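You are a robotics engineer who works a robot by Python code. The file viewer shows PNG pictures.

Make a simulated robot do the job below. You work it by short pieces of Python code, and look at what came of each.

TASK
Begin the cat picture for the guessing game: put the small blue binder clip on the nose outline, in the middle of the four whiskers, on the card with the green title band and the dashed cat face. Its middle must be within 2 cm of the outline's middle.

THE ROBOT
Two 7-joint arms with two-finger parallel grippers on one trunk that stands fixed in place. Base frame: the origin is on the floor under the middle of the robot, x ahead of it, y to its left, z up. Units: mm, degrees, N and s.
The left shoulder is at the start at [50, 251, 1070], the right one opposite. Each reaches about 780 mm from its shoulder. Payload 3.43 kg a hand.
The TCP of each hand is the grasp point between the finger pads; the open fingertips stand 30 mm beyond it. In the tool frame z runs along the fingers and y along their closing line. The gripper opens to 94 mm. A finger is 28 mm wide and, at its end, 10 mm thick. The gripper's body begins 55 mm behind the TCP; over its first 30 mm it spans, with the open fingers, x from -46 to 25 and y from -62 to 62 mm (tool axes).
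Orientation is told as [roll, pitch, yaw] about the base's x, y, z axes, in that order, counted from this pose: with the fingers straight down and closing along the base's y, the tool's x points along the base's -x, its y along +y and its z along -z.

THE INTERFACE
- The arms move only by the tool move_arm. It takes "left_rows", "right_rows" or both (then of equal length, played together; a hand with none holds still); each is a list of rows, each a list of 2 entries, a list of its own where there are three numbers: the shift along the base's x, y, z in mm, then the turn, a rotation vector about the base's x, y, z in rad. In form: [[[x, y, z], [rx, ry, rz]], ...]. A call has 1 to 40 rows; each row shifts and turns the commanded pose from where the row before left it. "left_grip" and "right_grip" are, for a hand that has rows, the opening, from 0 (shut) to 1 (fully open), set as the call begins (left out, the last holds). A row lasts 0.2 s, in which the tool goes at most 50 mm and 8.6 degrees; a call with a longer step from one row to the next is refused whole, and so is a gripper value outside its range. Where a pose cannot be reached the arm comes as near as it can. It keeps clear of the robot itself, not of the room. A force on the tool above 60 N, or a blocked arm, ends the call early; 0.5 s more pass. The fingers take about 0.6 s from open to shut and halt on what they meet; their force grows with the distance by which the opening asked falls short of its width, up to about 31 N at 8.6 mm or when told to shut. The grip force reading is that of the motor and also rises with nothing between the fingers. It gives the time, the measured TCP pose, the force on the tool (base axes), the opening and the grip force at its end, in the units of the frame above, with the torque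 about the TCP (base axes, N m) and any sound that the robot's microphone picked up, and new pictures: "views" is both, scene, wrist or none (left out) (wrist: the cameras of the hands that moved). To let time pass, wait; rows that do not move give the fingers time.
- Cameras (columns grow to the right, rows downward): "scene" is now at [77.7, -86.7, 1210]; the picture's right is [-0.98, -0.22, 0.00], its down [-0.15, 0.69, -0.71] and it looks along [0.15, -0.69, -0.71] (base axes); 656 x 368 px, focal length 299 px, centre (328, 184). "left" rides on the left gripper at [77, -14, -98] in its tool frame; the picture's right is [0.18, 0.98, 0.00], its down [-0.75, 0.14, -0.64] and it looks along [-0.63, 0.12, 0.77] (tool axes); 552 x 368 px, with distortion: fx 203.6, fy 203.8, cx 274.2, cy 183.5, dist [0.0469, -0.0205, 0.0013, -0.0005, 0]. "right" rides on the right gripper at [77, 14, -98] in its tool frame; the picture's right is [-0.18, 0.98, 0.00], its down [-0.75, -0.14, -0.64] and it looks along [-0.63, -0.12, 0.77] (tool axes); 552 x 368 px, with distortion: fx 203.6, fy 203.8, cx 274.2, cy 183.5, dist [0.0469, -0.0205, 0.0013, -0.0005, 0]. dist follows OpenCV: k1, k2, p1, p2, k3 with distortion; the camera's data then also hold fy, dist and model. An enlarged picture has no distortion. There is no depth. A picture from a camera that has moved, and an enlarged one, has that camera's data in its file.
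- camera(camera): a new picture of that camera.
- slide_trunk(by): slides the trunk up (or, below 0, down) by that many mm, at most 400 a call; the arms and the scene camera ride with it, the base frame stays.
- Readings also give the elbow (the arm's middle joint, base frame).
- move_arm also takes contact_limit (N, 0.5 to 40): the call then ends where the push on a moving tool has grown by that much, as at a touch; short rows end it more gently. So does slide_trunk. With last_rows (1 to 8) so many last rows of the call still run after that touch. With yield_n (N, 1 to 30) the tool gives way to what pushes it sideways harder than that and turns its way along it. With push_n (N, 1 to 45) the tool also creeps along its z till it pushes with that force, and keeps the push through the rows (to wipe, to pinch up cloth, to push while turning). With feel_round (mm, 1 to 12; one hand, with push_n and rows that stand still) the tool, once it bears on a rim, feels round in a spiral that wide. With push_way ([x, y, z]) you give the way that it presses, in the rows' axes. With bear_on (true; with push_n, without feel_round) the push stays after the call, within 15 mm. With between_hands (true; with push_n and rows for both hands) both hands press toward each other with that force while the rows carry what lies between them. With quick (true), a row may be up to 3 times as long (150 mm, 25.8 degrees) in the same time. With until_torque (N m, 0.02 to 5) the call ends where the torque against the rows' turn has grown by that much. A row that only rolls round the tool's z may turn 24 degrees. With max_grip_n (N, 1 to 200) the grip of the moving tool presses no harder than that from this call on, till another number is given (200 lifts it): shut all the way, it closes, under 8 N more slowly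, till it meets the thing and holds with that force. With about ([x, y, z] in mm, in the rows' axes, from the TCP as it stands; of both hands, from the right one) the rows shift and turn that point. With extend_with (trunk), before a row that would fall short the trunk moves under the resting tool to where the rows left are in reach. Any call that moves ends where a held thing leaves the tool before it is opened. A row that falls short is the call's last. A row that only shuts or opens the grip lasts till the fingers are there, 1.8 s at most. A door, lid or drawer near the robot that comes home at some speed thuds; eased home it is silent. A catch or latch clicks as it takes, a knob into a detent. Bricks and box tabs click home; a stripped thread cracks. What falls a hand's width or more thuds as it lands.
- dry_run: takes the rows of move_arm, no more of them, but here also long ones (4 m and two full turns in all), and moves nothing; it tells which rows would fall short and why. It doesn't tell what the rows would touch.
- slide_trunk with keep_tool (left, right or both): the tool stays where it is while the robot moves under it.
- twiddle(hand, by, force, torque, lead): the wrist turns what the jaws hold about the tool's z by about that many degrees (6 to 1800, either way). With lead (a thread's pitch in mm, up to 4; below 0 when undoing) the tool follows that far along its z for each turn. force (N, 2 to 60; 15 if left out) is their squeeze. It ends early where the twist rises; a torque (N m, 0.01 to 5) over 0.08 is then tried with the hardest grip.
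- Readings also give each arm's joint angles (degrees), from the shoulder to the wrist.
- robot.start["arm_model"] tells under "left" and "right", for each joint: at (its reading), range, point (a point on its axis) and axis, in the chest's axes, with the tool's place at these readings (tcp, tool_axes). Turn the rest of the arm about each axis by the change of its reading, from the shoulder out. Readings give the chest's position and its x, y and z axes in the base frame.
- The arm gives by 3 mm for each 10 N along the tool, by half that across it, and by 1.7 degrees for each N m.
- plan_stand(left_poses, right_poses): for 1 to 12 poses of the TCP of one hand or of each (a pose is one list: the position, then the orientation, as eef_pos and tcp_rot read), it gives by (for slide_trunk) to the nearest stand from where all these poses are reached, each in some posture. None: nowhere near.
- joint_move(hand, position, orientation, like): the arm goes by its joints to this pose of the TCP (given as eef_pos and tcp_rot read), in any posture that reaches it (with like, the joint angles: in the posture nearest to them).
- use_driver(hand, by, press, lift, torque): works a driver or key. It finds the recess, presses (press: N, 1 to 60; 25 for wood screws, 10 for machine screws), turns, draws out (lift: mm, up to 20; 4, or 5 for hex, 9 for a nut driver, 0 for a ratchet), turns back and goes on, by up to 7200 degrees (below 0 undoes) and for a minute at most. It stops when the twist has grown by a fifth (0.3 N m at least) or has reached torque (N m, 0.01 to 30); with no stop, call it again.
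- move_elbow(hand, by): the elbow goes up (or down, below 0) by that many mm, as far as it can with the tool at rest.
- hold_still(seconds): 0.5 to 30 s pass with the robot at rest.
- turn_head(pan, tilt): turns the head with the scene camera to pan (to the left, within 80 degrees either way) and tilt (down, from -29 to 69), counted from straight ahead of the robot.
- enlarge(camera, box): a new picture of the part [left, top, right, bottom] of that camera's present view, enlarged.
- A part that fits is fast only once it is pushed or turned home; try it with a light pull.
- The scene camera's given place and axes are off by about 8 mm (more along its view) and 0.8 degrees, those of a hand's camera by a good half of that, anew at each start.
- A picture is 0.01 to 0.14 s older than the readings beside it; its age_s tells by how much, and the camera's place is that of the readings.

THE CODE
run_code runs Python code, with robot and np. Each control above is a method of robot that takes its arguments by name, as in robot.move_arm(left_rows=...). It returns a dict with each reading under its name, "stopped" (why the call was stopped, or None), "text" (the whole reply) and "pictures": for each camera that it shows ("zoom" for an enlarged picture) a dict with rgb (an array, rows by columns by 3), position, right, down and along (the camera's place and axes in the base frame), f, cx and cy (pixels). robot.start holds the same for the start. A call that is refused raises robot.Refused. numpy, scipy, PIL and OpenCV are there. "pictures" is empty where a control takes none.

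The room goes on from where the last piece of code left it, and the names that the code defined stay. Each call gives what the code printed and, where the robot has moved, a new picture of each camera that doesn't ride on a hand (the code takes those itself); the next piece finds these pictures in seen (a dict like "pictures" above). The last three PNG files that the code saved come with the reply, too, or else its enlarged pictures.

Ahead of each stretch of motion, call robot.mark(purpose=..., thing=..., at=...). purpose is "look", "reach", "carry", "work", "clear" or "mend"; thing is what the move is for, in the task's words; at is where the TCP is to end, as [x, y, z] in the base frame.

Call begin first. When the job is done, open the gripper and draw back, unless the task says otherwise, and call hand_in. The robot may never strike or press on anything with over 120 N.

Request:
begin()

```text
The code runs in /workdir/runs/start0.
time: 0.0
left_eef_pos: [403.2, -28.9, 1034.7]
left_tcp_rot: [0.0, 0.0, 0.0]
left_contact_force: [0.4, -0.1, 0.0]
left_ft_torque: [-0.02, -0.03, -0.04]
left_finger_gap: 94.1
left_finger_force: 0.0
left_joint angles: [119.3, 2.6, -97.1, 79.4, -60.3, 90.3, -104.9]
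left_elbow: [314.5, 242.2, 1214.7]
right_eef_pos: [334.8, -406.7, 967.3]
right_tcp_rot: [0.0, -0.1, 0.0]
right_contact_force: [-0.3, -0.3, 0.2]
right_ft_torque: [-0.02, 0.04, 0.02]
right_finger_gap: 94.1
right_finger_force: 0.0
right_joint angles: [-7.0, 104.1, 16.3, 117.9, -73.4, 91.3, -149.0]
right_elbow: [80.6, -538.8, 1147.6]
trunk travel left (down, up): [-286.0, 146.0]
chest position: [-0.2, -0.6, 1070.1]
chest axes: [[1.0, 0.0002, 0.0], [-0.0002, 1.0, 0.0], [0.0, 0.0, 1.0]]
head pan, tilt: [-77.5, 44.9]
at 0 s; pictures: scene
```

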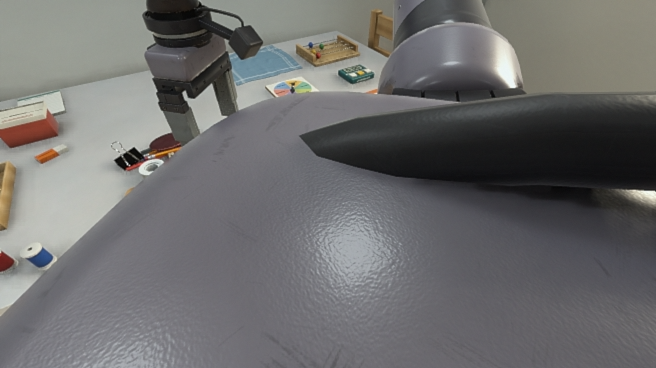

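```python
robot.mark(purpose="look", thing="the table with the cat card and blue binder clip", at=[334.8,-406.7,967.3])
r=robot.turn_head(pan=-15,tilt=50)
print(r['text'])
print(robot.start.keys())
print(robot.start['arm_model'])
for k,v in r['pictures'].items(): print(k,{a:b for a,b in v.items() if a!='rgb'})
```

```text
time: 1.7
left_eef_pos: [403.2, -28.9, 1034.7]
left_tcp_rot: [0.0, 0.0, 0.0]
left_contact_force: [-1.0, -0.8, -0.2]
left_ft_torque: [-0.03, 0.03, -0.03]
left_finger_gap: 94.1
left_finger_force: 0.0
left_joint angles: [119.3, 2.6, -97.1, 79.4, -60.3, 90.3, -104.9]
left_elbow: [314.5, 242.2, 1214.7]
right_eef_pos: [334.7, -406.7, 967.3]
right_tcp_rot: [0.0, -0.1, 0.0]
right_contact_force: [-0.7, -0.6, -0.1]
right_ft_torque: [-0.02, -0.02, 0.01]
right_finger_gap: 94.1
right_finger_force: 0.1
right_joint angles: [-7.0, 104.1, 16.3, 117.9, -73.4, 91.3, -149.0]
right_elbow: [80.6, -538.8, 1147.6]
trunk travel left (down, up): [-286.0, 146.0]
chest position: [-0.2, -0.6, 1070.1]
chest axes: [[1.0, 0.0, 0.0], [0.0, 1.0, 0.0], [0.0, 0.0, 1.0]]
head pan, tilt: [-15.1, 50.0]
dict_keys(['stopped', 'text', 'time', 'left_eef_pos', 'left_tcp_rot', 'left_contact_force', 'left_ft_torque', 'left_finger_gap', 'left_finger_force', 'left_joint angles', 'left_elbow', 'right_eef_pos', 'right_tcp_rot', 'right_contact_force', 'right_ft_torque', 'right_finger_gap', 'right_finger_force', 'right_joint angles', 'right_elbow', 'trunk travel left (down, up)', 'chest position', 'chest axes', 'head pan, tilt', 'pictures', 'arm_model'])
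{'left': {'at': [119.28, 2.57, -97.1, 79.36, -60.27, 90.31, -104.94], 'range': [[-66.0, 170.0], [-23.0, 147.0], [-147.0, 147.0], [2.0, 144.0], [-164.0, 164.0], [-115.0, 115.0], [-172.0, 172.0]], 'point': [[50.0, 186.7, 0.0], [50.0, 251.1, 0.0], [127.8, 255.1, 43.6], [311.3, 244.7, 143.7], [351.9, 160.2, 154.1], [402.5, -29.0, 155.2], [402.5, -29.0, 100.2]], 'axis': [[0.0, -1.0, 0.0], [-0.489, 0.0, 0.8723], [-0.8714, -0.0448, -0.4885], [0.4804, 0.1235, -0.8683], [-0.2584, 0.966, -0.0056], [0.966, 0.2584, 0.0002], [-0.0002, 0.0001, 1.0]], 'slides': [False, False, False, False, False, False, False], 'tcp': [402.5, -29.0, -34.8], 'tool_axes': [[-1.0, -0.0006, -0.0002], [-0.0006, 1.0, -0.0001], [0.0002, -0.0001, -1.0]]}, 'right': {'at': [-7.0, 104.09, 16.3, 117.93, -73.43, 91.27, -149.0], 'range': [[-66.0, 170.0], [-23.0, 147.0], [-147.0, 147.0], [2.0, 144.0], [-164.0, 164.0], [-115.0, 115.0], [-172.0, 172.0]], 'point': [[50.0, -186.7, 0.0], [50.0, -251.1, 0.0], [52.6, -337.7, 21.6], [78.5, -538.4, 75.0], [167.3, -507.5, 82.7], [335.2, -406.7, 87.1], [335.2, -406.7, 32.1]], 'axis': [[0.0, -1.0, 0.0], [-0.9925, 0.0, 0.1219], [0.0297, -0.9699, 0.2416], [-0.1652, 0.2336, 0.9582], [0.8571, 0.5146, 0.0223], [-0.5148, 0.8573, -0.0002], [0.0002, -0.0001, -1.0]], 'slides': [False, False, False, False, False, False, False], 'tcp': [335.2, -406.7, -102.9], 'tool_axes': [[-1.0, 0.0003, -0.0002], [0.0003, 1.0, -0.0001], [0.0002, -0.0001, -1.0]]}}
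scene {'position': array([ 139.2,  -21.8, 1202.3]), 'right': array([-0.2608, -0.9654,  0.    ]), 'down': array([-0.74  ,  0.1999, -0.6423]), 'along': array([ 0.62  , -0.1675, -0.7665]), 'f': 298.7, 'cx': 328.0, 'cy': 184.0, 'age_s': 0.132}
at 2 s; pictures: scene
```

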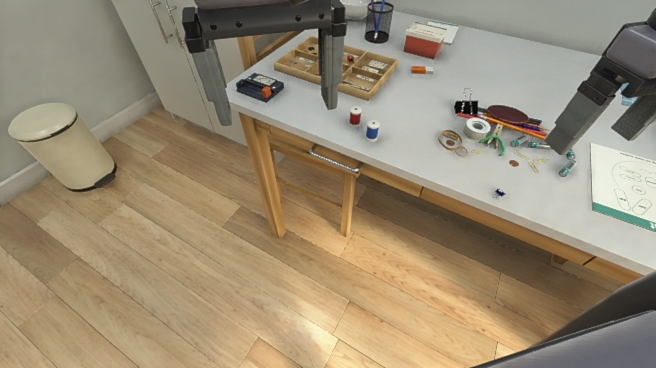

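```python
from PIL import Image
import cv2
pic0=seen['scene']
z0=robot.enlarge(camera='scene',box=[470,170,530,215])['pictures']['zoom']
Image.fromarray(z0['rgb']).save('z0.png')
r=robot.turn_head(pan=-48,tilt=45)
pic1=r['pictures']['scene']
print({a:b for a,b in pic1.items() if a!='rgb'})
print({a:b for a,b in z0.items() if a!='rgb'}, z0['rgb'].shape)
```

```text
{'position': array([ 117.7,  -65.9, 1209.8]), 'right': array([-0.744 , -0.6682,  0.    ]), 'down': array([-0.4731,  0.5267, -0.7063]), 'along': array([ 0.4719, -0.5254, -0.708 ]), 'f': 298.7, 'cx': 328.0, 'cy': 184.0, 'age_s': 0.117}
{'position': array([ 139.2,  -21.8, 1202.3]), 'right': array([-0.2608, -0.9654,  0.    ]), 'down': array([-0.74  ,  0.1999, -0.6423]), 'along': array([ 0.62  , -0.1675, -0.7665]), 'f': 2442.4, 'cx': -1078.6, 'cy': 114.5, 'age_s': 0.132} (368, 656, 3)
at 3 s; pictures: scene, z0.png
```

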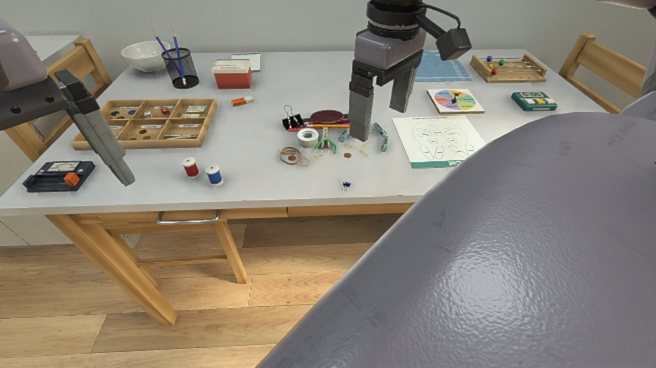

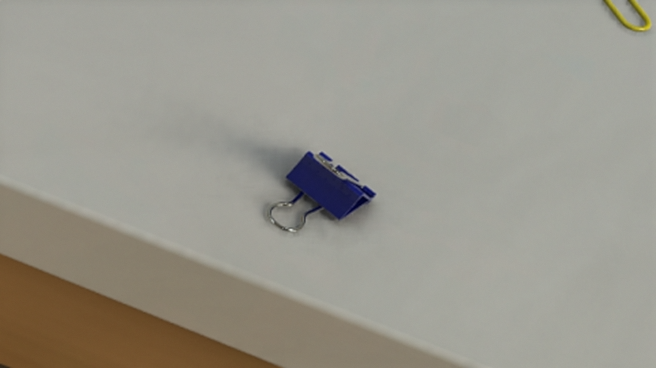

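```python
def save(p,n,s=1):
    im=Image.fromarray(p['rgb'])
    if s!=1: im=im.resize((int(im.width*s),int(im.height*s)),Image.LANCZOS)
    im.save(n)
def meta(p): return {a:b for a,b in p.items() if a!='rgb'}
z1=robot.enlarge(camera='scene',box=[321,171,371,199])['pictures']['zoom']
z2=robot.enlarge(camera='scene',box=[382,110,492,172])['pictures']['zoom']
pr0=robot.camera(camera='right')['pictures']['right']
save(z1,'z1.png');save(z2,'z2.png',2);save(pr0,'pr0.png',2)
print(meta(z1),meta(z2),meta(pr0),sep='\n')
```

```text
{'position': array([ 117.7,  -65.9, 1209.8]), 'right': array([-0.744 , -0.6682,  0.    ]), 'down': array([-0.4731,  0.5267, -0.7063]), 'along': array([ 0.4719, -0.5254, -0.708 ]), 'f': 3918.4, 'cx': 91.8, 'cy': 170.9, 'age_s': 0.117}
{'position': array([ 117.7,  -65.9, 1209.8]), 'right': array([-0.744 , -0.6682,  0.    ]), 'down': array([-0.4731,  0.5267, -0.7063]), 'along': array([ 0.4719, -0.5254, -0.708 ]), 'f': 1772.7, 'cx': -319.0, 'cy': 439.2, 'age_s': 0.117}
{'position': array([ 257.3, -393.4, 1067.1]), 'right': array([ 1.854e-01,  9.826e-01, -1.000e-04]), 'down': array([ 0.7538, -0.1422,  0.6416]), 'along': array([ 0.6304, -0.119 , -0.767 ]), 'f': 203.6, 'cx': 274.2, 'cy': 183.5, 'fy': 203.8, 'dist': array([ 0.0469, -0.0205,  0.0013, -0.0005,  0.    ]), 'model': 'radial', 'age_s': 0.141}
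at 3 s; pictures: z1.png, z2.png, pr0.png
```

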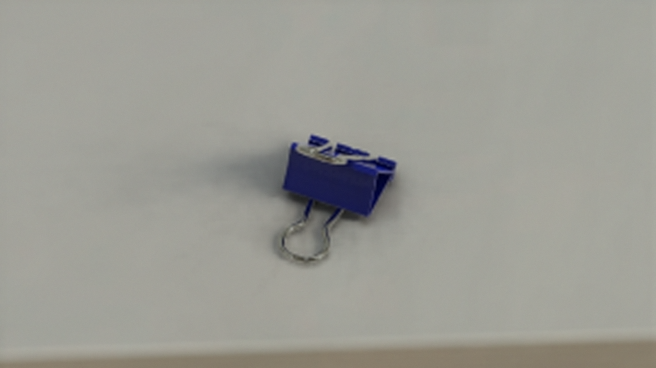

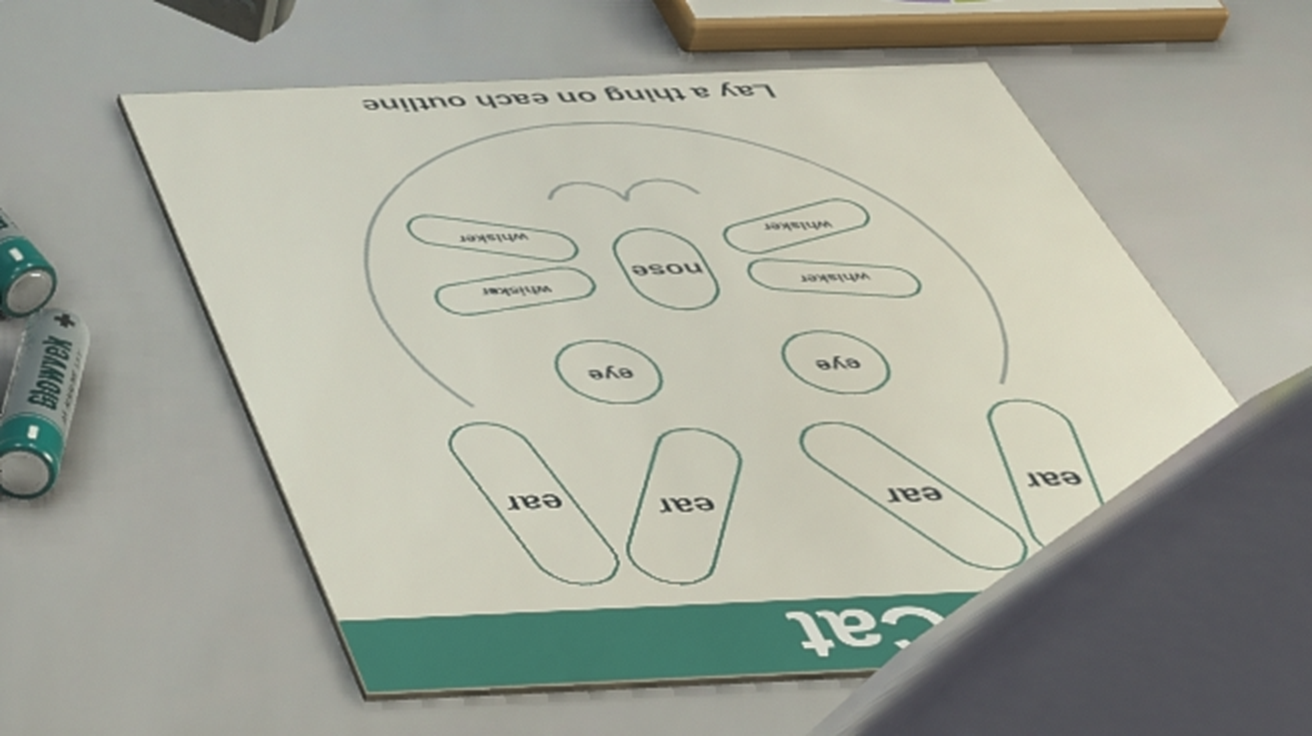

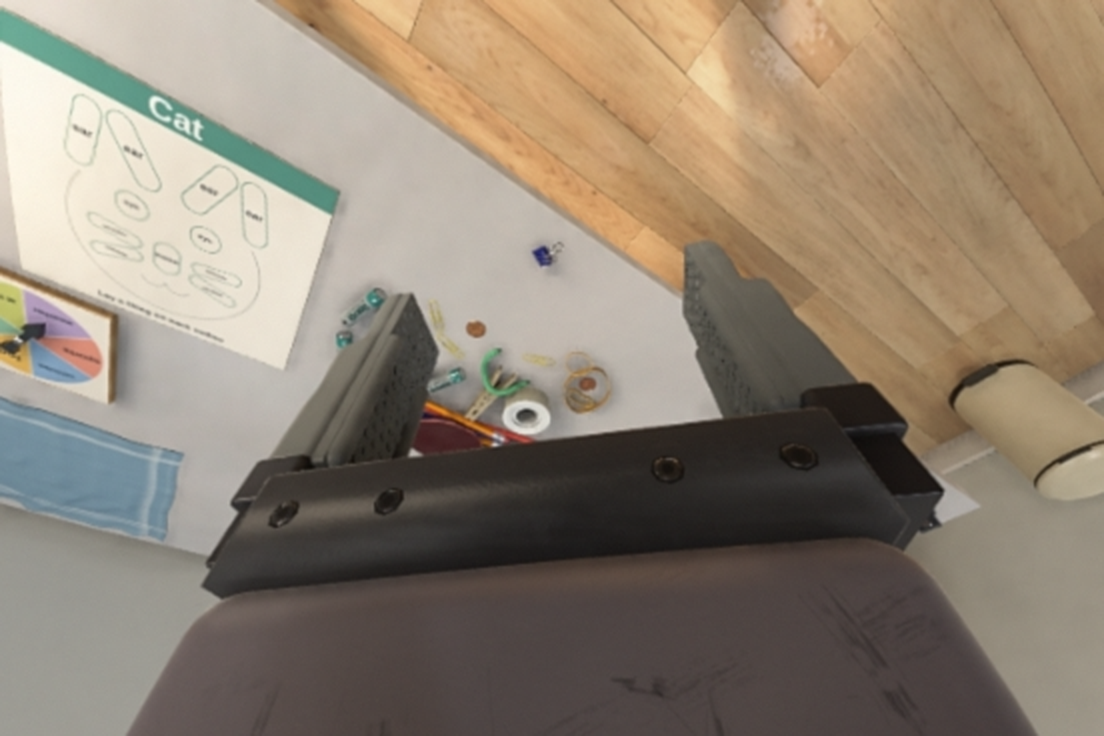

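```python
z3=robot.enlarge(camera='right',box=[249,111,297,143])['pictures']['zoom']
z4=robot.enlarge(camera='right',box=[0,60,195,190])['pictures']['zoom']
pl0=robot.camera(camera='left')['pictures']['left']
save(z3,'z3.png',2);save(z4,'z4.png',2);save(pl0,'pl0.png',2)
print(meta(z3),meta(z4),meta(pl0),z4['rgb'].shape,sep='\n')
```

```text
{'position': array([ 257.3, -393.4, 1067.1]), 'right': array([ 1.854e-01,  9.826e-01, -1.000e-04]), 'down': array([ 0.7538, -0.1422,  0.6416]), 'along': array([ 0.6304, -0.119 , -0.767 ]), 'f': 2344.5, 'cx': 289.6, 'cy': 834.3, 'age_s': 0.141}
{'position': array([ 257.3, -393.4, 1067.1]), 'right': array([ 1.854e-01,  9.826e-01, -1.000e-04]), 'down': array([ 0.7538, -0.1422,  0.6416]), 'along': array([ 0.6304, -0.119 , -0.767 ]), 'f': 577.4, 'cx': 772.5, 'cy': 351.7, 'age_s': 0.141}
{'position': array([ 324.4,  -44.6, 1133.4]), 'right': array([-0.1859,  0.9826, -0.0016]), 'down': array([0.7523, 0.1433, 0.6432]), 'along': array([ 0.6321,  0.1184, -0.7658]), 'f': 203.6, 'cx': 274.2, 'cy': 183.5, 'fy': 203.8, 'dist': array([ 0.0469, -0.0205,  0.0013, -0.0005,  0.    ]), 'model': 'radial', 'age_s': 0.123}
(372, 552, 3)
at 3 s; pictures: z3.png, z4.png, pl0.png
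```

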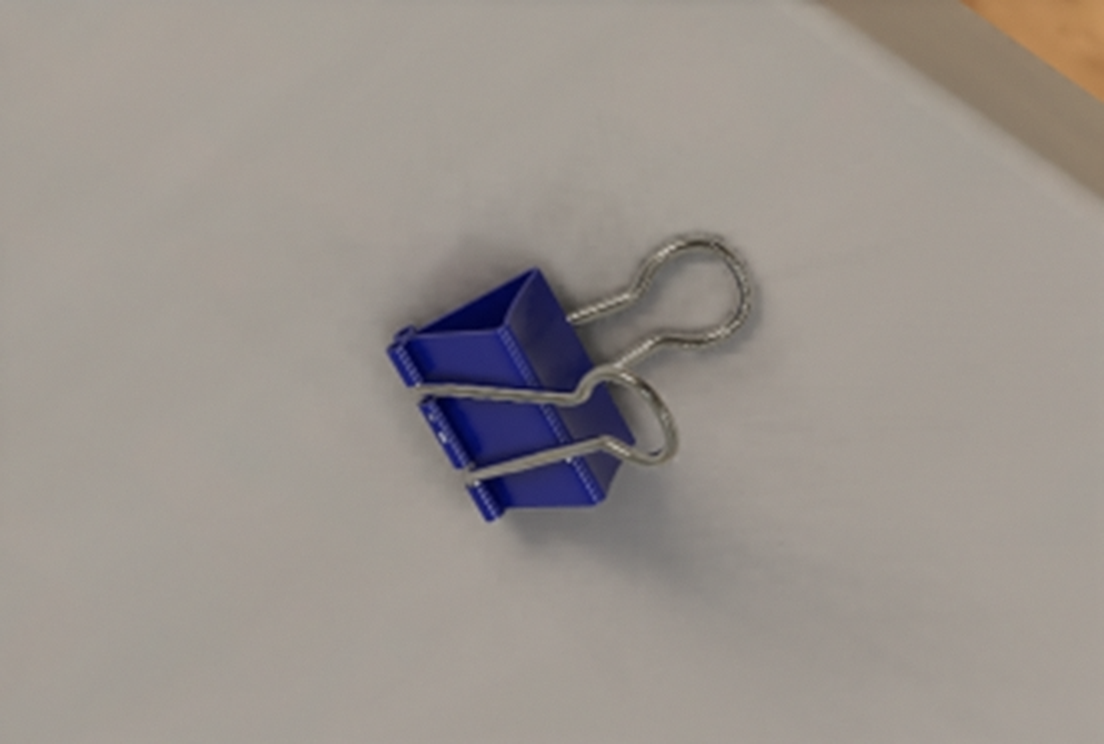

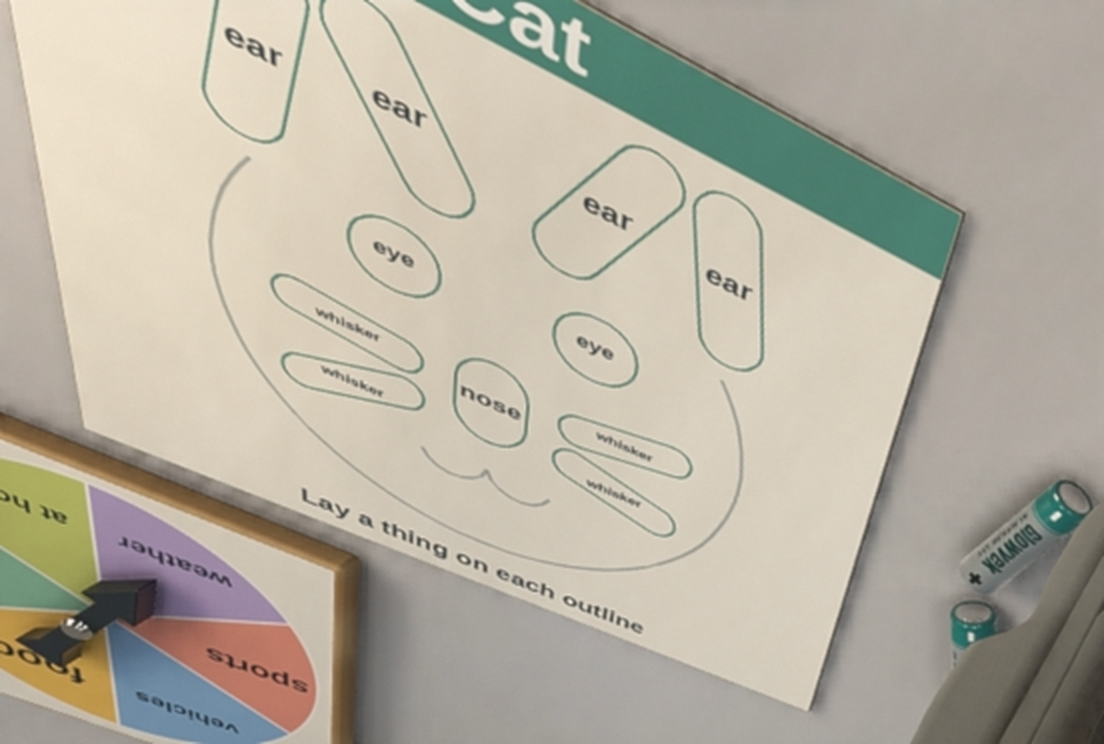

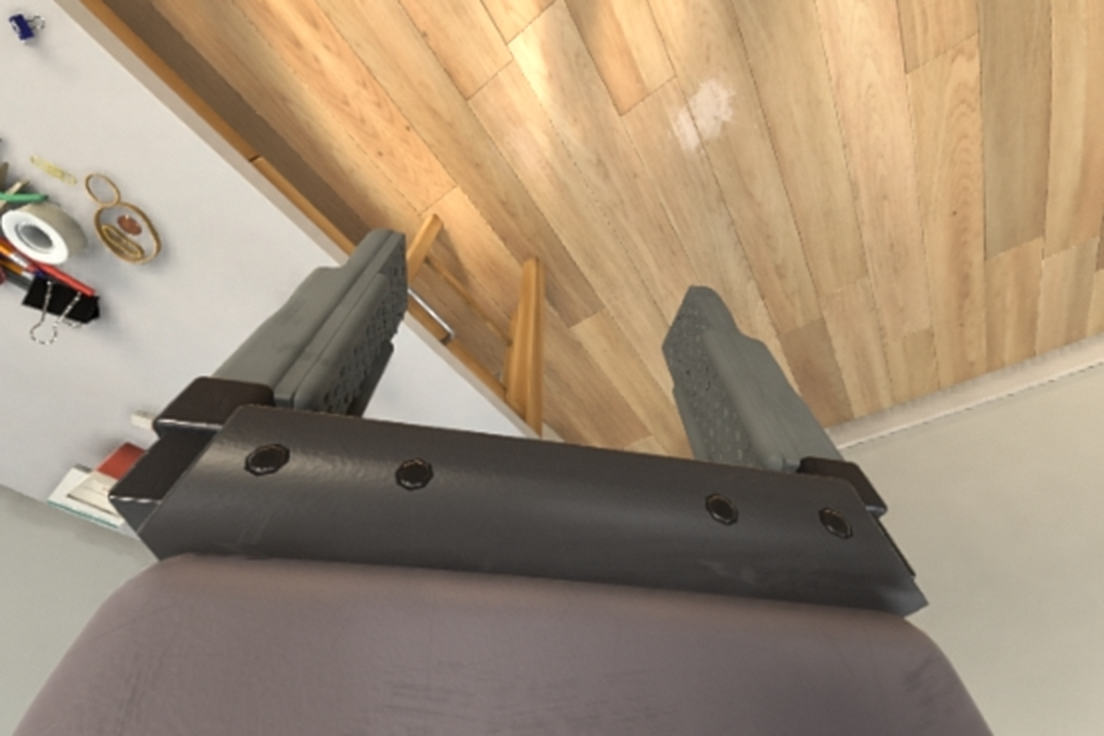

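```python
z5=robot.enlarge(camera='left',box=[0,0,48,32])['pictures']['zoom']
save(z5,'z5.png',2)
def ray(p,u,v,s=1):
    u=(u+0.5)/s-0.5 if s!=1 else u; v=(v+0.5)/s-0.5 if s!=1 else v
    if 'dist' in p:
        K=np.array([[p['f'],0,p['cx']],[0,p['fy'],p['cy']],[0,0,1]])
        x,y=cv2.undistortPoints(np.array([[[u,v]]],float),K,np.array(p['dist']))[0,0]
    else:
        x=(u-p['cx'])/p['f'];y=(v-p['cy'])/p['f']
    d=x*np.array(p['right'])+y*np.array(p['down'])+np.array(p['along'])
    return np.array(p['position'],float),d/np.linalg.norm(d)
def tri(rs):
    A=sum(np.eye(3)-np.outer(d,d) for o,d in rs);b=sum((np.eye(3)-np.outer(d,d))@o for o,d in rs)
    X=np.linalg.solve(A,b)
    return X.round(1),[round(float(np.linalg.norm(np.cross(X-o,d))),1) for o,d in rs]
def onz(r,z):
    o,d=r; return (o+d*(z-o[2])/d[2]).round(1)
def proj(p,X):
    d=np.array(X)-p['position']; c=np.array([d@p['right'],d@p['down'],d@p['along']])
    if 'dist' in p:
        K=np.array([[p['f'],0,p['cx']],[0,p['fy'],p['cy']],[0,0,1]])
        return cv2.projectPoints(c[None],np.zeros(3),np.zeros(3),K,np.array(p['dist']))[0][0,0]
    return np.array([p['cx']+p['f']*c[0]/c[2],p['cy']+p['f']*c[1]/c[2]])
print('nose',tri([ray(z2,666,268,2),ray(z4,491,402,2)]))
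print('eye',tri([ray(z2,609,371,2),ray(z4,595,349,2)]))
print('eye2',tri([ray(z2,836,362,2),ray(z4,394,255,2)]))
print('corner far',tri([ray(z2,120,95,2),ray(z4,809,710,2)]))
print('corner near',tri([ray(z2,366,694,2),ray(z4,963,213,2)]))
print('loop',tri([ray(z0,287,217),ray(z1,305,243),ray(z3,695,292,2)]))
print('loop',tri([ray(z1,305,243),ray(z3,695,292,2)]))
print('bottom corner R',tri([ray(z0,339,220),ray(z1,369,215),ray(z3,535,268,2)]))
print('bottom corner L',tri([ray(z0,286,178),ray(z1,283,189),ray(z3,636,440,2)]))
print('top corner R',tri([ray(z0,363,193),ray(z1,378,170),ray(z3,503,328,2)]))
print('top corner L',tri([ray(z0,309,152),ray(z1,293,143),ray(z3,602,503,2)]))
```

```text
nose (array([ 336.1, -714.2,  765.2]), [7.7, 7.7])
eye (array([ 328. , -674.7,  764.6]), [7.5, 7.5])
eye2 (array([ 298.1, -721.9,  753.5]), [8.1, 8.1])
corner far (array([ 437.7, -660.1,  793.2]), [4.0, 4.0])
corner near (array([ 314.5, -558.1,  762.5]), [6.6, 6.6])
loop (array([ 386.1, -411.1,  759.9]), [0.3, 4.0, 3.9])
loop (array([ 386.3, -411.2,  759.4]), [4.0, 4.0])
bottom corner R (array([ 381.8, -421.5,  760.9]), [0.1, 4.1, 4.1])
bottom corner L (array([ 395.4, -416.8,  761.3]), [0.1, 3.8, 3.8])
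top corner R (array([ 382.1, -423.6,  769.5]), [0.2, 4.1, 3.9])
top corner L (array([ 395.8, -419.3,  769.5]), [0.1, 3.8, 3.7])
at 3 s; pictures: z5.png
```

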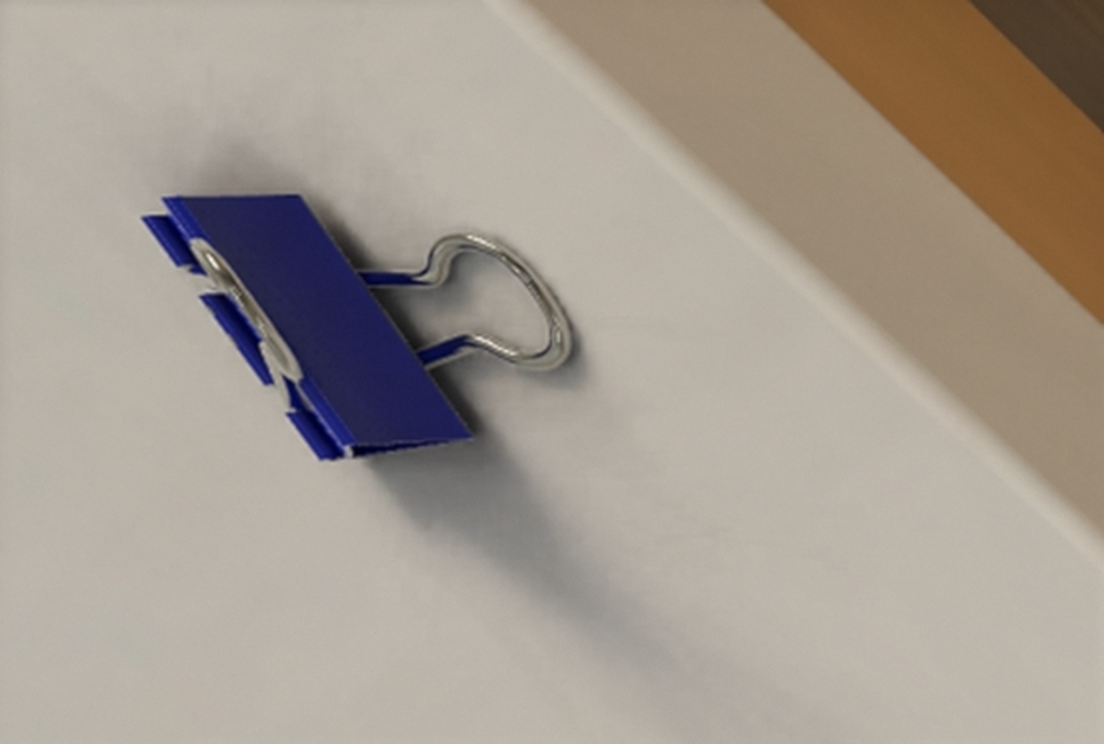

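```python
print('loop',tri([ray(z5,500,303,2),ray(z3,695,292,2)]))
print('bottom corner R',tri([ray(z5,300,195,2),ray(z3,535,268,2)]))
print('bottom corner L',tri([ray(z5,472,436,2),ray(z3,636,440,2)]))
print('top corner R',tri([ray(z5,170,197,2),ray(z3,503,328,2)]))
print('top corner L',tri([ray(z5,350,445,2),ray(z3,602,503,2)]))
print('mouth R',tri([ray(z5,143,217,2),ray(z3,393,345,2)]))
print('mouth L',tri([ray(z5,322,460,2),ray(z3,494,519,2)]))
for z in (740,750,760):
    print(z,[onz(ray(z3,*uv,2),z) for uv in [(535,268),(636,440),(393,345),(494,519),(745,270)]])
    print('   nose',onz(ray(z2,666,268,2),z),onz(ray(z4,491,402,2),z))
    c=[onz(ray(z4,*uv,2),z) for uv in [(963,213),(809,710),(85,428)]]
    print('   card',np.linalg.norm(c[0]-c[1]),np.linalg.norm(c[2]-c[1]),c)
za=robot.enlarge(camera='scene',box=[265,95,405,175])['pictures']['zoom'];save(za,'za.png',2)
zb=robot.enlarge(camera='scene',box=[60,70,260,190])['pictures']['zoom'];save(zb,'zb.png',2)
```

```text
loop (array([ 393.4, -410.5,  746.4]), [2.6, 2.6])
bottom corner R (array([ 388.9, -421.2,  747.4]), [2.8, 2.8])
bottom corner L (array([ 402.9, -416.5,  747.9]), [2.7, 2.7])
top corner R (array([ 389.6, -423.6,  755.1]), [2.7, 2.7])
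top corner L (array([ 403.8, -419.2,  755.3]), [2.7, 2.7])
mouth R (array([ 392.1, -432.2,  749.3]), [2.5, 2.5])
mouth L (array([ 406.4, -427.7,  749.6]), [2.6, 2.6])
740 [array([ 394.9, -422.7,  740. ]), array([ 409.5, -417.9,  740. ]), array([ 398.8, -434.1,  740. ]), array([ 413.8, -429.5,  740. ]), array([ 397.9, -407.7,  740. ])]
   nose [ 342.  -756.5  740. ] [ 349.7 -736.1  740. ]
   card 211.06908821520983 209.80038131519203 [array([ 325.4, -567.8,  740. ]), array([ 478.4, -713.2,  740. ]), array([ 334. , -865.4,  740. ])]
750 [array([ 390.7, -421.8,  750. ]), array([ 404.8, -417.1,  750. ]), array([ 394.5, -432.9,  750. ]), array([ 409. , -428.4,  750. ]), array([ 393.6, -407.3,  750. ])]
   nose [ 337.2 -741.8  750. ] [ 346.9 -725.6  750. ]
   card 204.70359058892933 203.4349035932625 [array([ 323.3, -562.4,  750. ]), array([ 471.7, -703.4,  750. ]), array([ 331.7, -851. ,  750. ])]
760 [array([ 386.5, -420.9,  760. ]), array([ 400.2, -416.4,  760. ]), array([ 390.1, -431.6,  760. ]), array([ 404.2, -427.3,  760. ]), array([ 389.3, -406.8,  760. ])]
   nose [ 332.4 -727.1  760. ] [ 344.1 -715.1  760. ]
   card 198.19672045722652 196.99687814785284 [array([ 321.2, -557.1,  760. ]), array([ 464.9, -693.6,  760. ]), array([ 329.3, -836.5,  760. ])]
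at 3 s; pictures: za.png, zb.png
```

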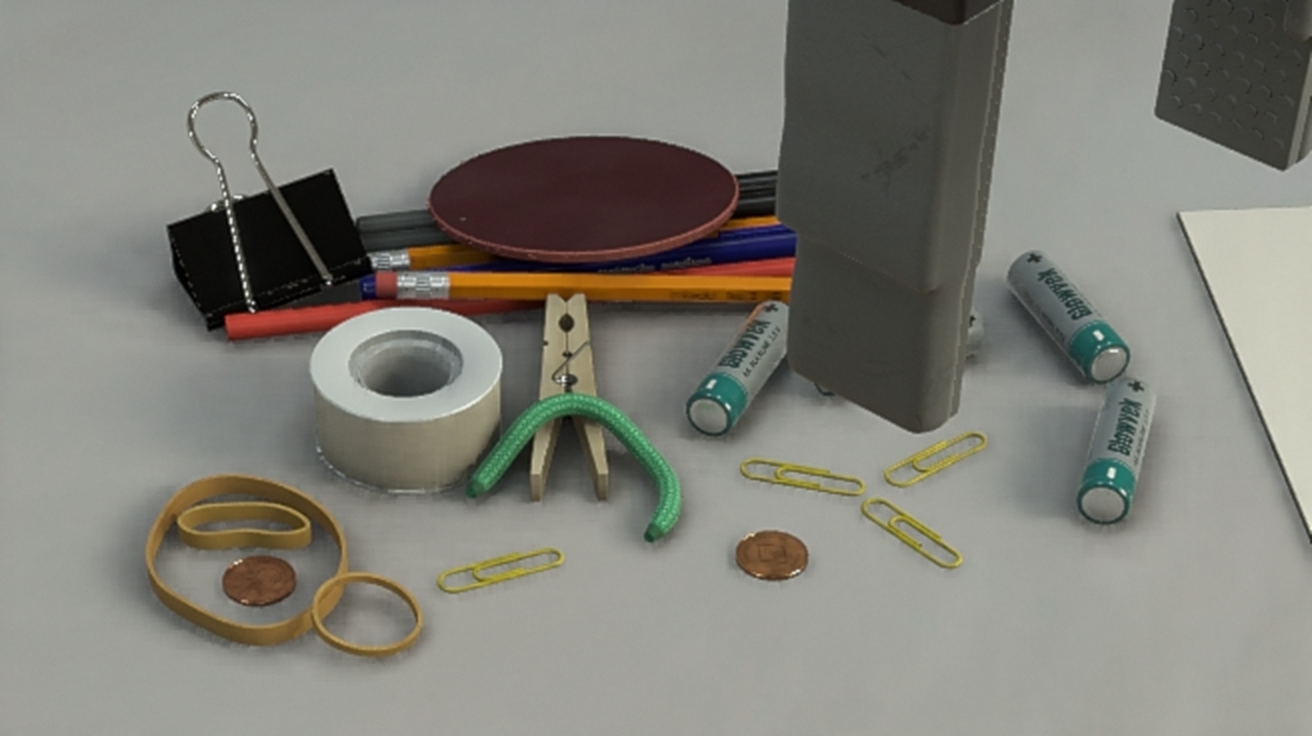

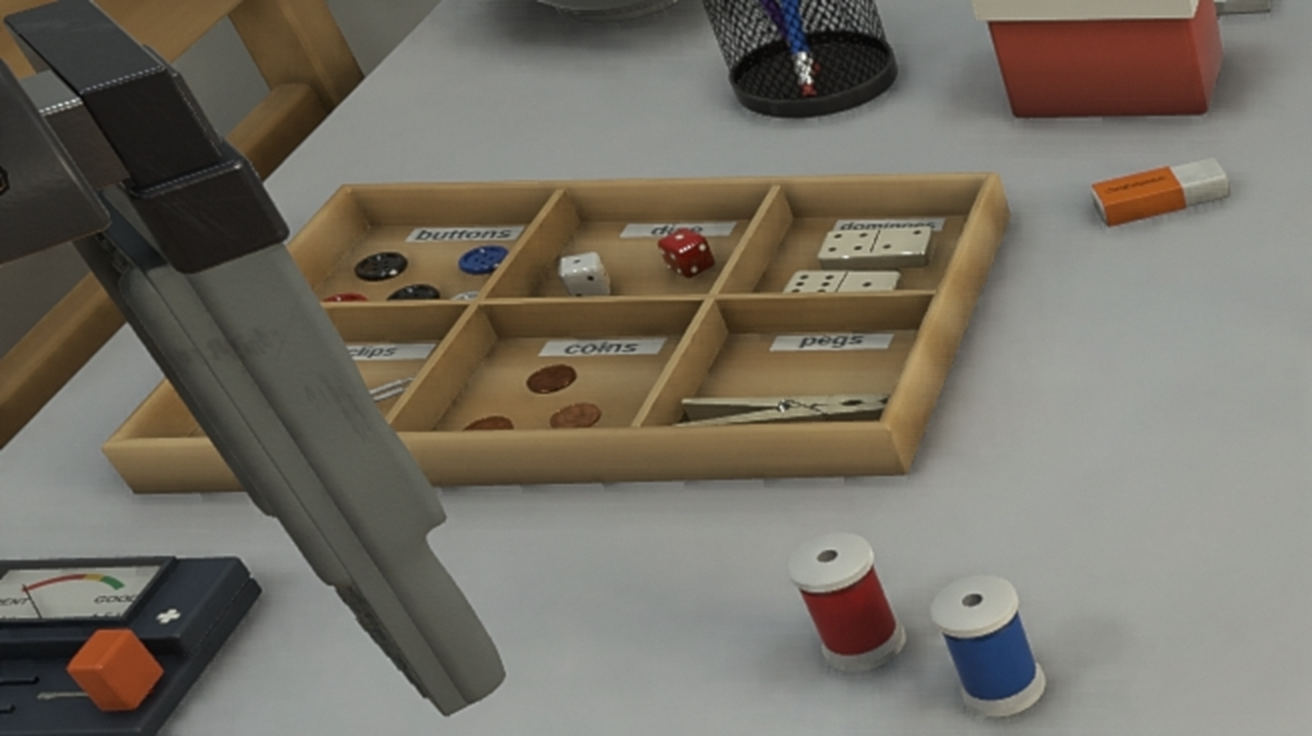

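```python
print(robot.dry_run(right_rows=[[[63,-18,-140],[0,0,np.radians(-71.6)]],[[0,0,-47],[0,0,0]],[[0,0,60],[0,0,0]],[[-55,-307,0],[0,0,np.radians(28)]],[[0,0,-60],[0,0,0]]])['text'])
f1=robot.enlarge(camera='right',box=[165,135,255,195])['pictures']['zoom'];save(f1,'f1.png',2)
f2=robot.enlarge(camera='right',box=[315,110,405,170])['pictures']['zoom'];save(f2,'f2.png',2)
z6=robot.enlarge(camera='right',box=[210,145,318,217])['pictures']['zoom'];save(z6,'z6.png',2)
z7=robot.enlarge(camera='left',box=[0,70,108,142])['pictures']['zoom']
```

```text
right hand would fall short: row 4, 5 (row 4: joint 1, 7 at its end (1 is at the shoulder); short by 9.0 mm and 1.0 degrees; another posture of the arm reaches the last pose; with extend_with the robot looks for a place from which the rows are in reach)
at 3 s; pictures: scene, f1.png, f2.png, z6.png
```

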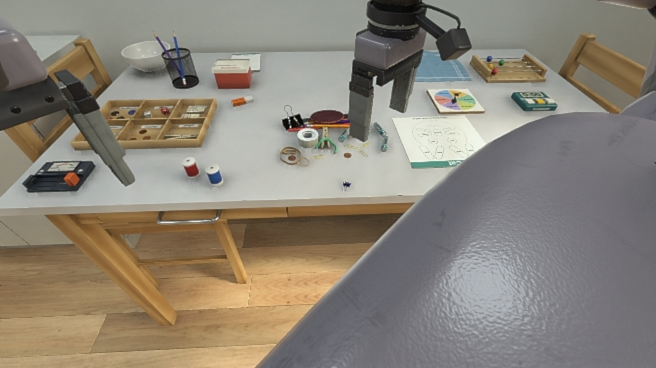

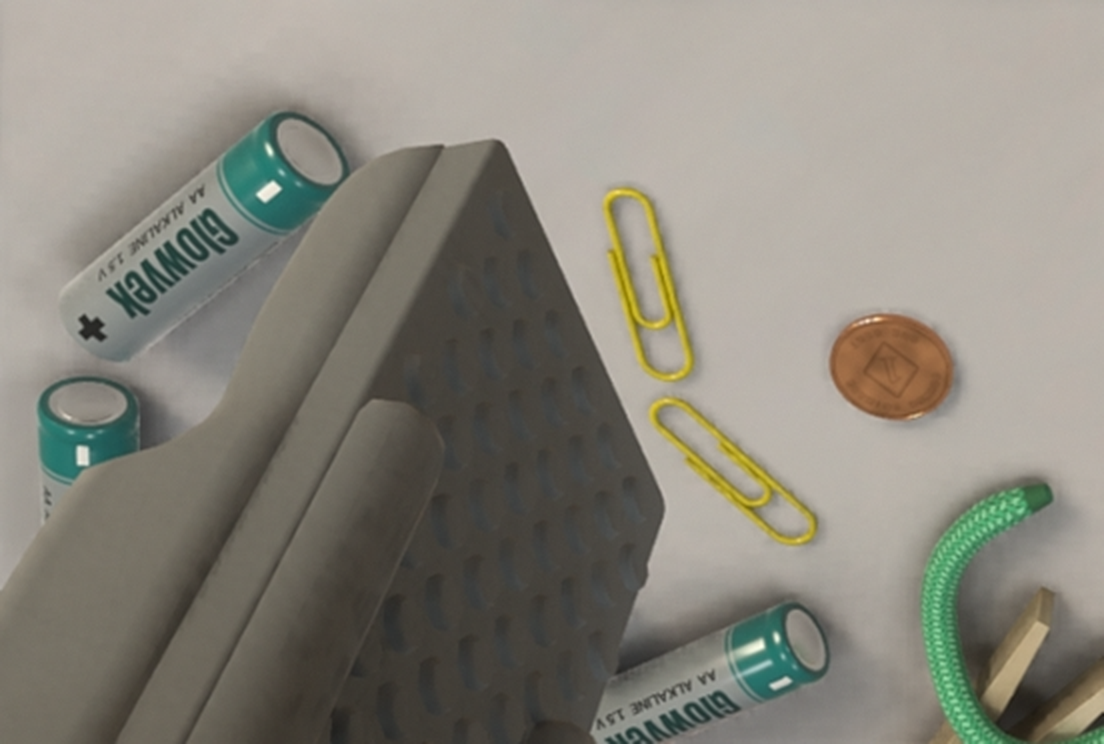

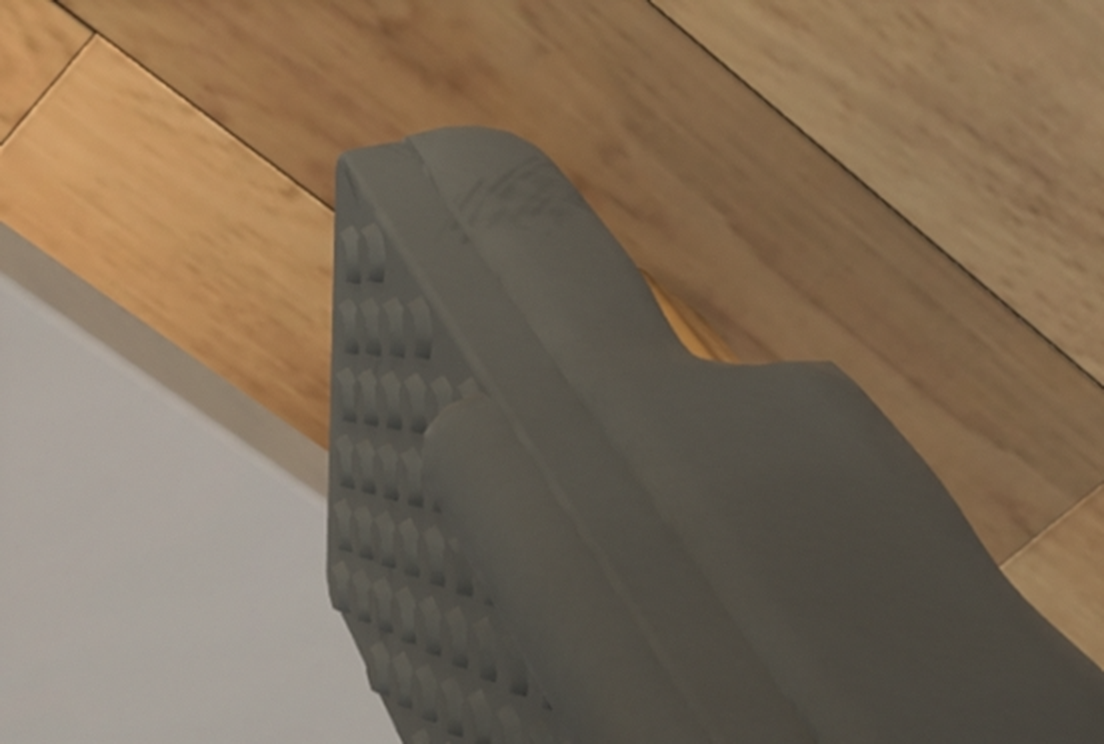

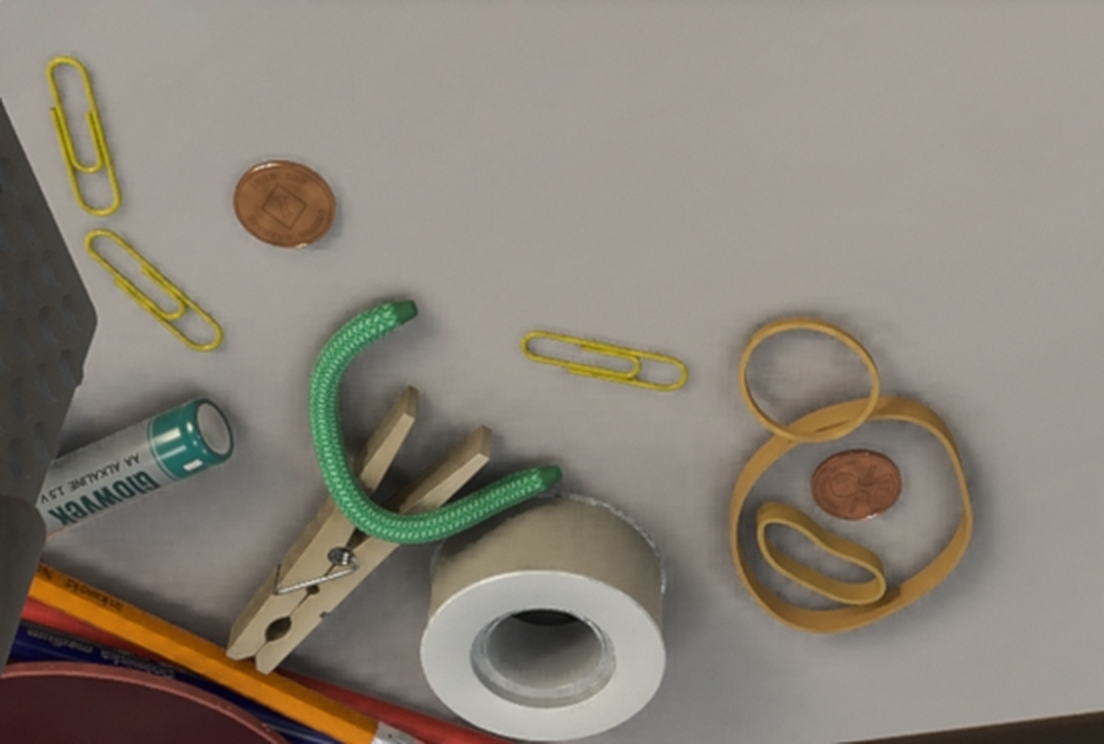

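```python
from scipy.spatial.transform import Rotation as R
def tr(dyaw,lift=60,y0=-71.6):
    return robot.dry_run(right_rows=[[[63,-18,-140],[0,0,np.radians(y0)]],[[0,0,-47],[0,0,0]],[[0,0,lift],[0,0,0]],[[-55,-307,0],[0,0,np.radians(dyaw)]],[[0,0,-lift],[0,0,0]]])['text']
for dy in (0,10,20,28):
    for lift in (45,60):
        print(dy,lift,tr(dy,lift))
print(robot.plan_stand(right_poses=[[398,-425,780,0,0,-71.6],[343,-732,782,0,0,-43.5]])['text'])
# fingertip check
T=np.array([334.7,-406.7,967.3]);R0=np.diag([-1,1,-1.])
Rt=R.from_euler('xyz',[0,-0.1,0],degrees=True).as_matrix()@R0
for p,y in ((f1,-47),(f2,47)):
    for x in (14,-14):
        print(x,y,proj(p,T+Rt@np.array([x,y,30]))*2)
for p,y,uvs in ((f1,-47,[(500,138),(666,512)]),(f2,47,[(337,155),(328,600)])):
    for uv in uvs:
        o,d=ray(p,*uv,2);o=Rt.T@(o-T);d=Rt.T@d
        print((o+d*(30-o[2])/d[2]).round(1))
```

```text
0 45 right hand would fall short: row 5 (row 5: joint 1 at its end (1 is at the shoulder); short by 29.0 mm and 0.0 degrees; another posture of the arm reaches the last pose; with extend_with the robot looks for a place from which the rows are in reach)
0 60 right hand would fall short: row 5 (row 5: joint 1 at its end (1 is at the shoulder); short by 27.0 mm and 0.0 degrees; another posture of the arm reaches the last pose; with extend_with the robot looks for a place from which the rows are in reach)
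10 45 right hand would fall short: row 5 (row 5: joint 1 at its end (1 is at the shoulder); short by 29.0 mm and 0.0 degrees; another posture of the arm reaches the last pose; with extend_with the robot looks for a place from which the rows are in reach)
10 60 right hand would fall short: row 5 (row 5: joint 1 at its end (1 is at the shoulder); short by 27.0 mm and 0.0 degrees; another posture of the arm reaches the last pose; with extend_with the robot looks for a place from which the rows are in reach)
20 45 right hand would fall short: row 5 (row 5: joint 1, 7 at its end (1 is at the shoulder); short by 34.0 mm and 0.0 degrees; another posture of the arm reaches the last pose; with extend_with the robot looks for a place from which the rows are in reach)
20 60 right hand would fall short: row 5 (row 5: joint 1, 7 at its end (1 is at the shoulder); short by 30.0 mm and 0.0 degrees; another posture of the arm reaches the last pose; with extend_with the robot looks for a place from which the rows are in reach)
28 45 right hand would fall short: row 4, 5 (row 4: joint 1, 7 at its end (1 is at the shoulder); short by 12.0 mm and 1.0 degrees; another posture of the arm reaches the last pose; with extend_with the robot looks for a place from which the rows are in reach)
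28 60 right hand would fall short: row 4, 5 (row 4: joint 1, 7 at its end (1 is at the shoulder); short by 9.0 mm and 1.0 degrees; another posture of the arm reaches the last pose; with extend_with the robot looks for a place from which the rows are in reach)
by: None
14 -47 [522.29809814 137.35422006]
-14 -47 [690.00316215 512.60465098]
14 47 [334.94815273 156.55765224]
-14 47 [324.30243293 594.24049985]
[ 14.2 -48.3  30. ]
[-13.6 -48.5  30. ]
[14.1 47.1 30. ]
[-14.4  47.2  30. ]
at 3 s; pictures: scene
```

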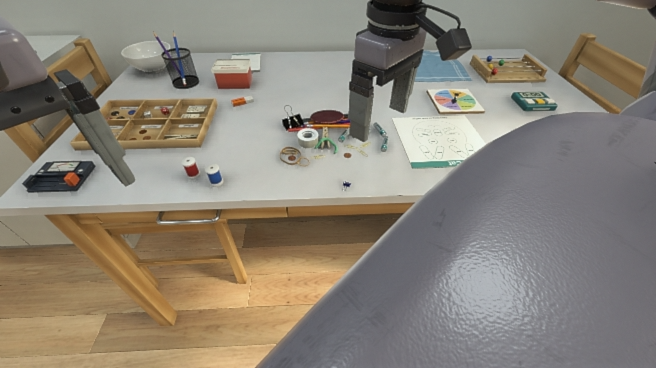

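```python
from scipy.optimize import least_squares
M=robot.start['arm_model']['right']
P=np.array(M['point']);AX=np.array(M['axis']);AT=np.array(M['at']);RG=np.array(M['range'])
def fk(q):
    Rr=np.eye(3);t=np.zeros(3);el=None
    for i in range(7):
        if i==3: el=Rr@P[3]+t
        Ri=R.from_rotvec(AX[i]/np.linalg.norm(AX[i])*np.radians(q[i]-AT[i])).as_matrix()
        t=t+Rr@(P[i]-Ri@P[i]);Rr=Rr@Ri
    return Rr@np.array(M['tcp'])+t,Rr@np.array(M['tool_axes']).T,el
def Rof(rpy): return R.from_euler('xyz',rpy,degrees=True).as_matrix()@R0
def ik(pos,Rm,cz,q0,w=0.02):
    def res(q):
        p,Rr,el=fk(q)
        m=np.minimum(q-RG[:,0],RG[:,1]-q)
        return np.r_[p+[0,0,cz]-pos,R.from_matrix(Rr@Rm.T).as_rotvec()*300,w*(q-q0)*0.2,0.05*np.maximum(0,25-m)]
    s=least_squares(res,np.clip(q0,RG[:,0]+.1,RG[:,1]-.1),bounds=(RG[:,0],RG[:,1]))
    return s.x.round(0),round(np.linalg.norm(s.fun[:6]),1),(fk(s.x)[2]+[0,0,cz]).round(0)
for cz in (1070,1020,980,950,920,890):
    a=ik(np.array([398,-425,780]),Rof([0,0,-71.6]),cz,AT)
    print(cz,'grasp',a)
    for yw in (-71.6,-55,-43.5):
        print('    place',yw,ik(np.array([343,-732,782]),Rof([0,0,yw]),cz,a[0]))
print(robot.plan_stand(right_poses=[[398,-425,780,0,0,-71.6],[343,-732,782,0,0,-71.6]])['text'])
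```

```text
1070 grasp (array([-50., 125.,  12., 101., -71.,  46., -85.]), np.float64(0.0), array([ 198., -491., 1167.]))
    place -71.6 (array([ -66.,  115.,    0.,   43.,  -25.,   59., -158.]), np.float64(10.7), array([ 174., -520., 1103.]))
    place -55 (array([ -66.,  113.,    6.,   43.,  -32.,   60., -172.]), np.float64(11.0), array([ 167., -524., 1100.]))
    place -43.5 (array([ -66.,  104.,   27.,   49.,  -59.,   64., -172.]), np.float64(20.2), array([ 132., -537., 1087.]))
1020 grasp (array([-41., 121.,  14., 104., -72.,  56., -85.]), np.float64(0.0), array([ 168., -504., 1125.]))
    place -71.6 (array([ -61.,  113.,    9.,   39.,  -38.,   69., -155.]), np.float64(0.1), array([ 163., -524., 1060.]))
    place -55 (array([ -62.,  110.,   17.,   39.,  -46.,   71., -169.]), np.float64(0.1), array([ 156., -528., 1054.]))
    place -43.5 (array([  70.,   79.,  -74.,   44.,  -90.,   84., -172.]), np.float64(6.7), array([ 121., -540., 1000.]))
980 grasp (array([-35., 118.,  17., 105., -72.,  65., -85.]), np.float64(0.0), array([ 149., -511., 1087.]))
    place -71.6 (array([ -51.,  112.,    9.,   41.,  -47.,   75., -152.]), np.float64(0.0), array([ 150., -527., 1035.]))
    place -55 (array([ -53.,  109.,   19.,   41.,  -55.,   77., -167.]), np.float64(0.1), array([ 143., -531., 1026.]))
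    place -43.5 (array([ -66.,  101.,   53.,   45.,  -78.,   83., -172.]), np.float64(6.7), array([ 121., -540.,  998.]))
950 grasp (array([-30., 118.,  17., 105., -69.,  69., -86.]), np.float64(0.0), array([ 140., -511., 1067.]))
    place -71.6 (array([ -46.,  111.,   12.,   40.,  -53.,   80., -151.]), np.float64(0.0), array([ 143., -528., 1012.]))
    place -55 (array([ -49.,  108.,   22.,   40.,  -61.,   82., -166.]), np.float64(0.0), array([ 137., -532., 1002.]))
    place -43.5 (array([ -66.,  101.,   62.,   44.,  -84.,   89., -172.]), np.float64(6.1), array([ 120., -540.,  971.]))
920 grasp (array([-26., 119.,  17., 104., -67.,  73., -87.]), np.float64(0.0), array([ 132., -508., 1047.]))
    place -71.6 (array([ -43.,  111.,   17.,   39.,  -59.,   85., -150.]), np.float64(0.0), array([ 140., -527.,  987.]))
    place -55 (array([ -46.,  108.,   27.,   39.,  -66.,   87., -166.]), np.float64(0.0), array([ 136., -531.,  978.]))
    place -43.5 (array([ -65.,  101.,   67.,   44.,  -89.,   95., -172.]), np.float64(7.1), array([ 121., -540.,  945.]))
890 grasp (array([-22., 120.,  17., 103., -64.,  77., -88.]), np.float64(0.0), array([ 126., -505., 1027.]))
    place -71.6 (array([ -42.,  111.,   22.,   36.,  -63.,   90., -150.]), np.float64(0.0), array([ 141., -526.,  963.]))
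    place -55 (array([ -44.,  110.,   30.,   36.,  -68.,   92., -166.]), np.float64(0.0), array([ 139., -528.,  956.]))
    place -43.5 (array([ -56.,  102.,   62.,   43.,  -90.,   98., -172.]), np.float64(9.4), array([ 122., -538.,  928.]))
by: None
at 3 s; pictures: scene
```

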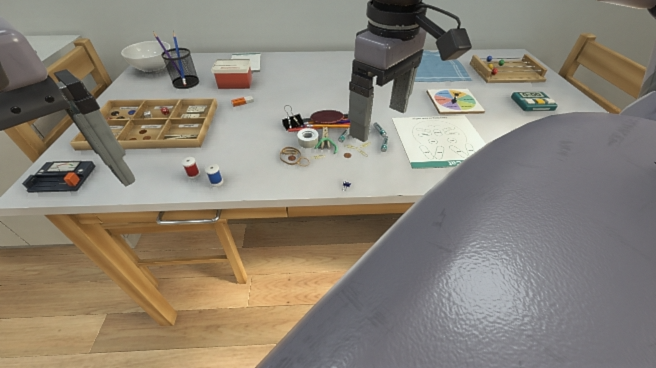

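```python
for ps in ([398,-425,780,0,0,-71.6],[343,-732,782,0,0,-71.6],[338,-724,782,0,0,-71.6],[330,-710,782,0,0,-71.6],[343,-732,782,0,-5,-71.6],[343,-732,782,0,-10,-71.6],[343,-732,782,0,-15,-71.6],[343,-732,782,0,0,-100]):
    print(ps,robot.plan_stand(right_poses=[ps])['text'])
# the same path as seen from a trunk lowered by dz
for dz in (60,90,110):
  for dyaw in (0,12):
    for ex in (0,8):
      print(dz,dyaw,ex,robot.dry_run(right_rows=[[[63,-18,-140+dz],[0,0,np.radians(-71.6)]],[[0,0,-47],[0,0,0]],[[0,0,55],[0,0,0]],[[-55+ex*.5,-307-ex*.85,0],[0,0,np.radians(dyaw)]],[[0,0,-55],[0,0,0]]])['text'])
```

```text
[398, -425, 780, 0, 0, -71.6] by: 0.0
[343, -732, 782, 0, 0, -71.6] by: None
[338, -724, 782, 0, 0, -71.6] by: -100.0
[330, -710, 782, 0, 0, -71.6] by: -100.0
[343, -732, 782, 0, -5, -71.6] by: -100.0
[343, -732, 782, 0, -10, -71.6] by: -100.0
[343, -732, 782, 0, -15, -71.6] by: -100.0
[343, -732, 782, 0, 0, -100] by: None
60 0 0 every row is in reach
60 0 8 every row is in reach
60 12 0 every row is in reach
60 12 8 every row is in reach
90 0 0 every row is in reach
90 0 8 every row is in reach
90 12 0 every row is in reach
90 12 8 every row is in reach
110 0 0 every row is in reach
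110 0 8 every row is in reach
110 12 0 every row is in reach
110 12 8 every row is in reach
at 3 s; pictures: scene
```

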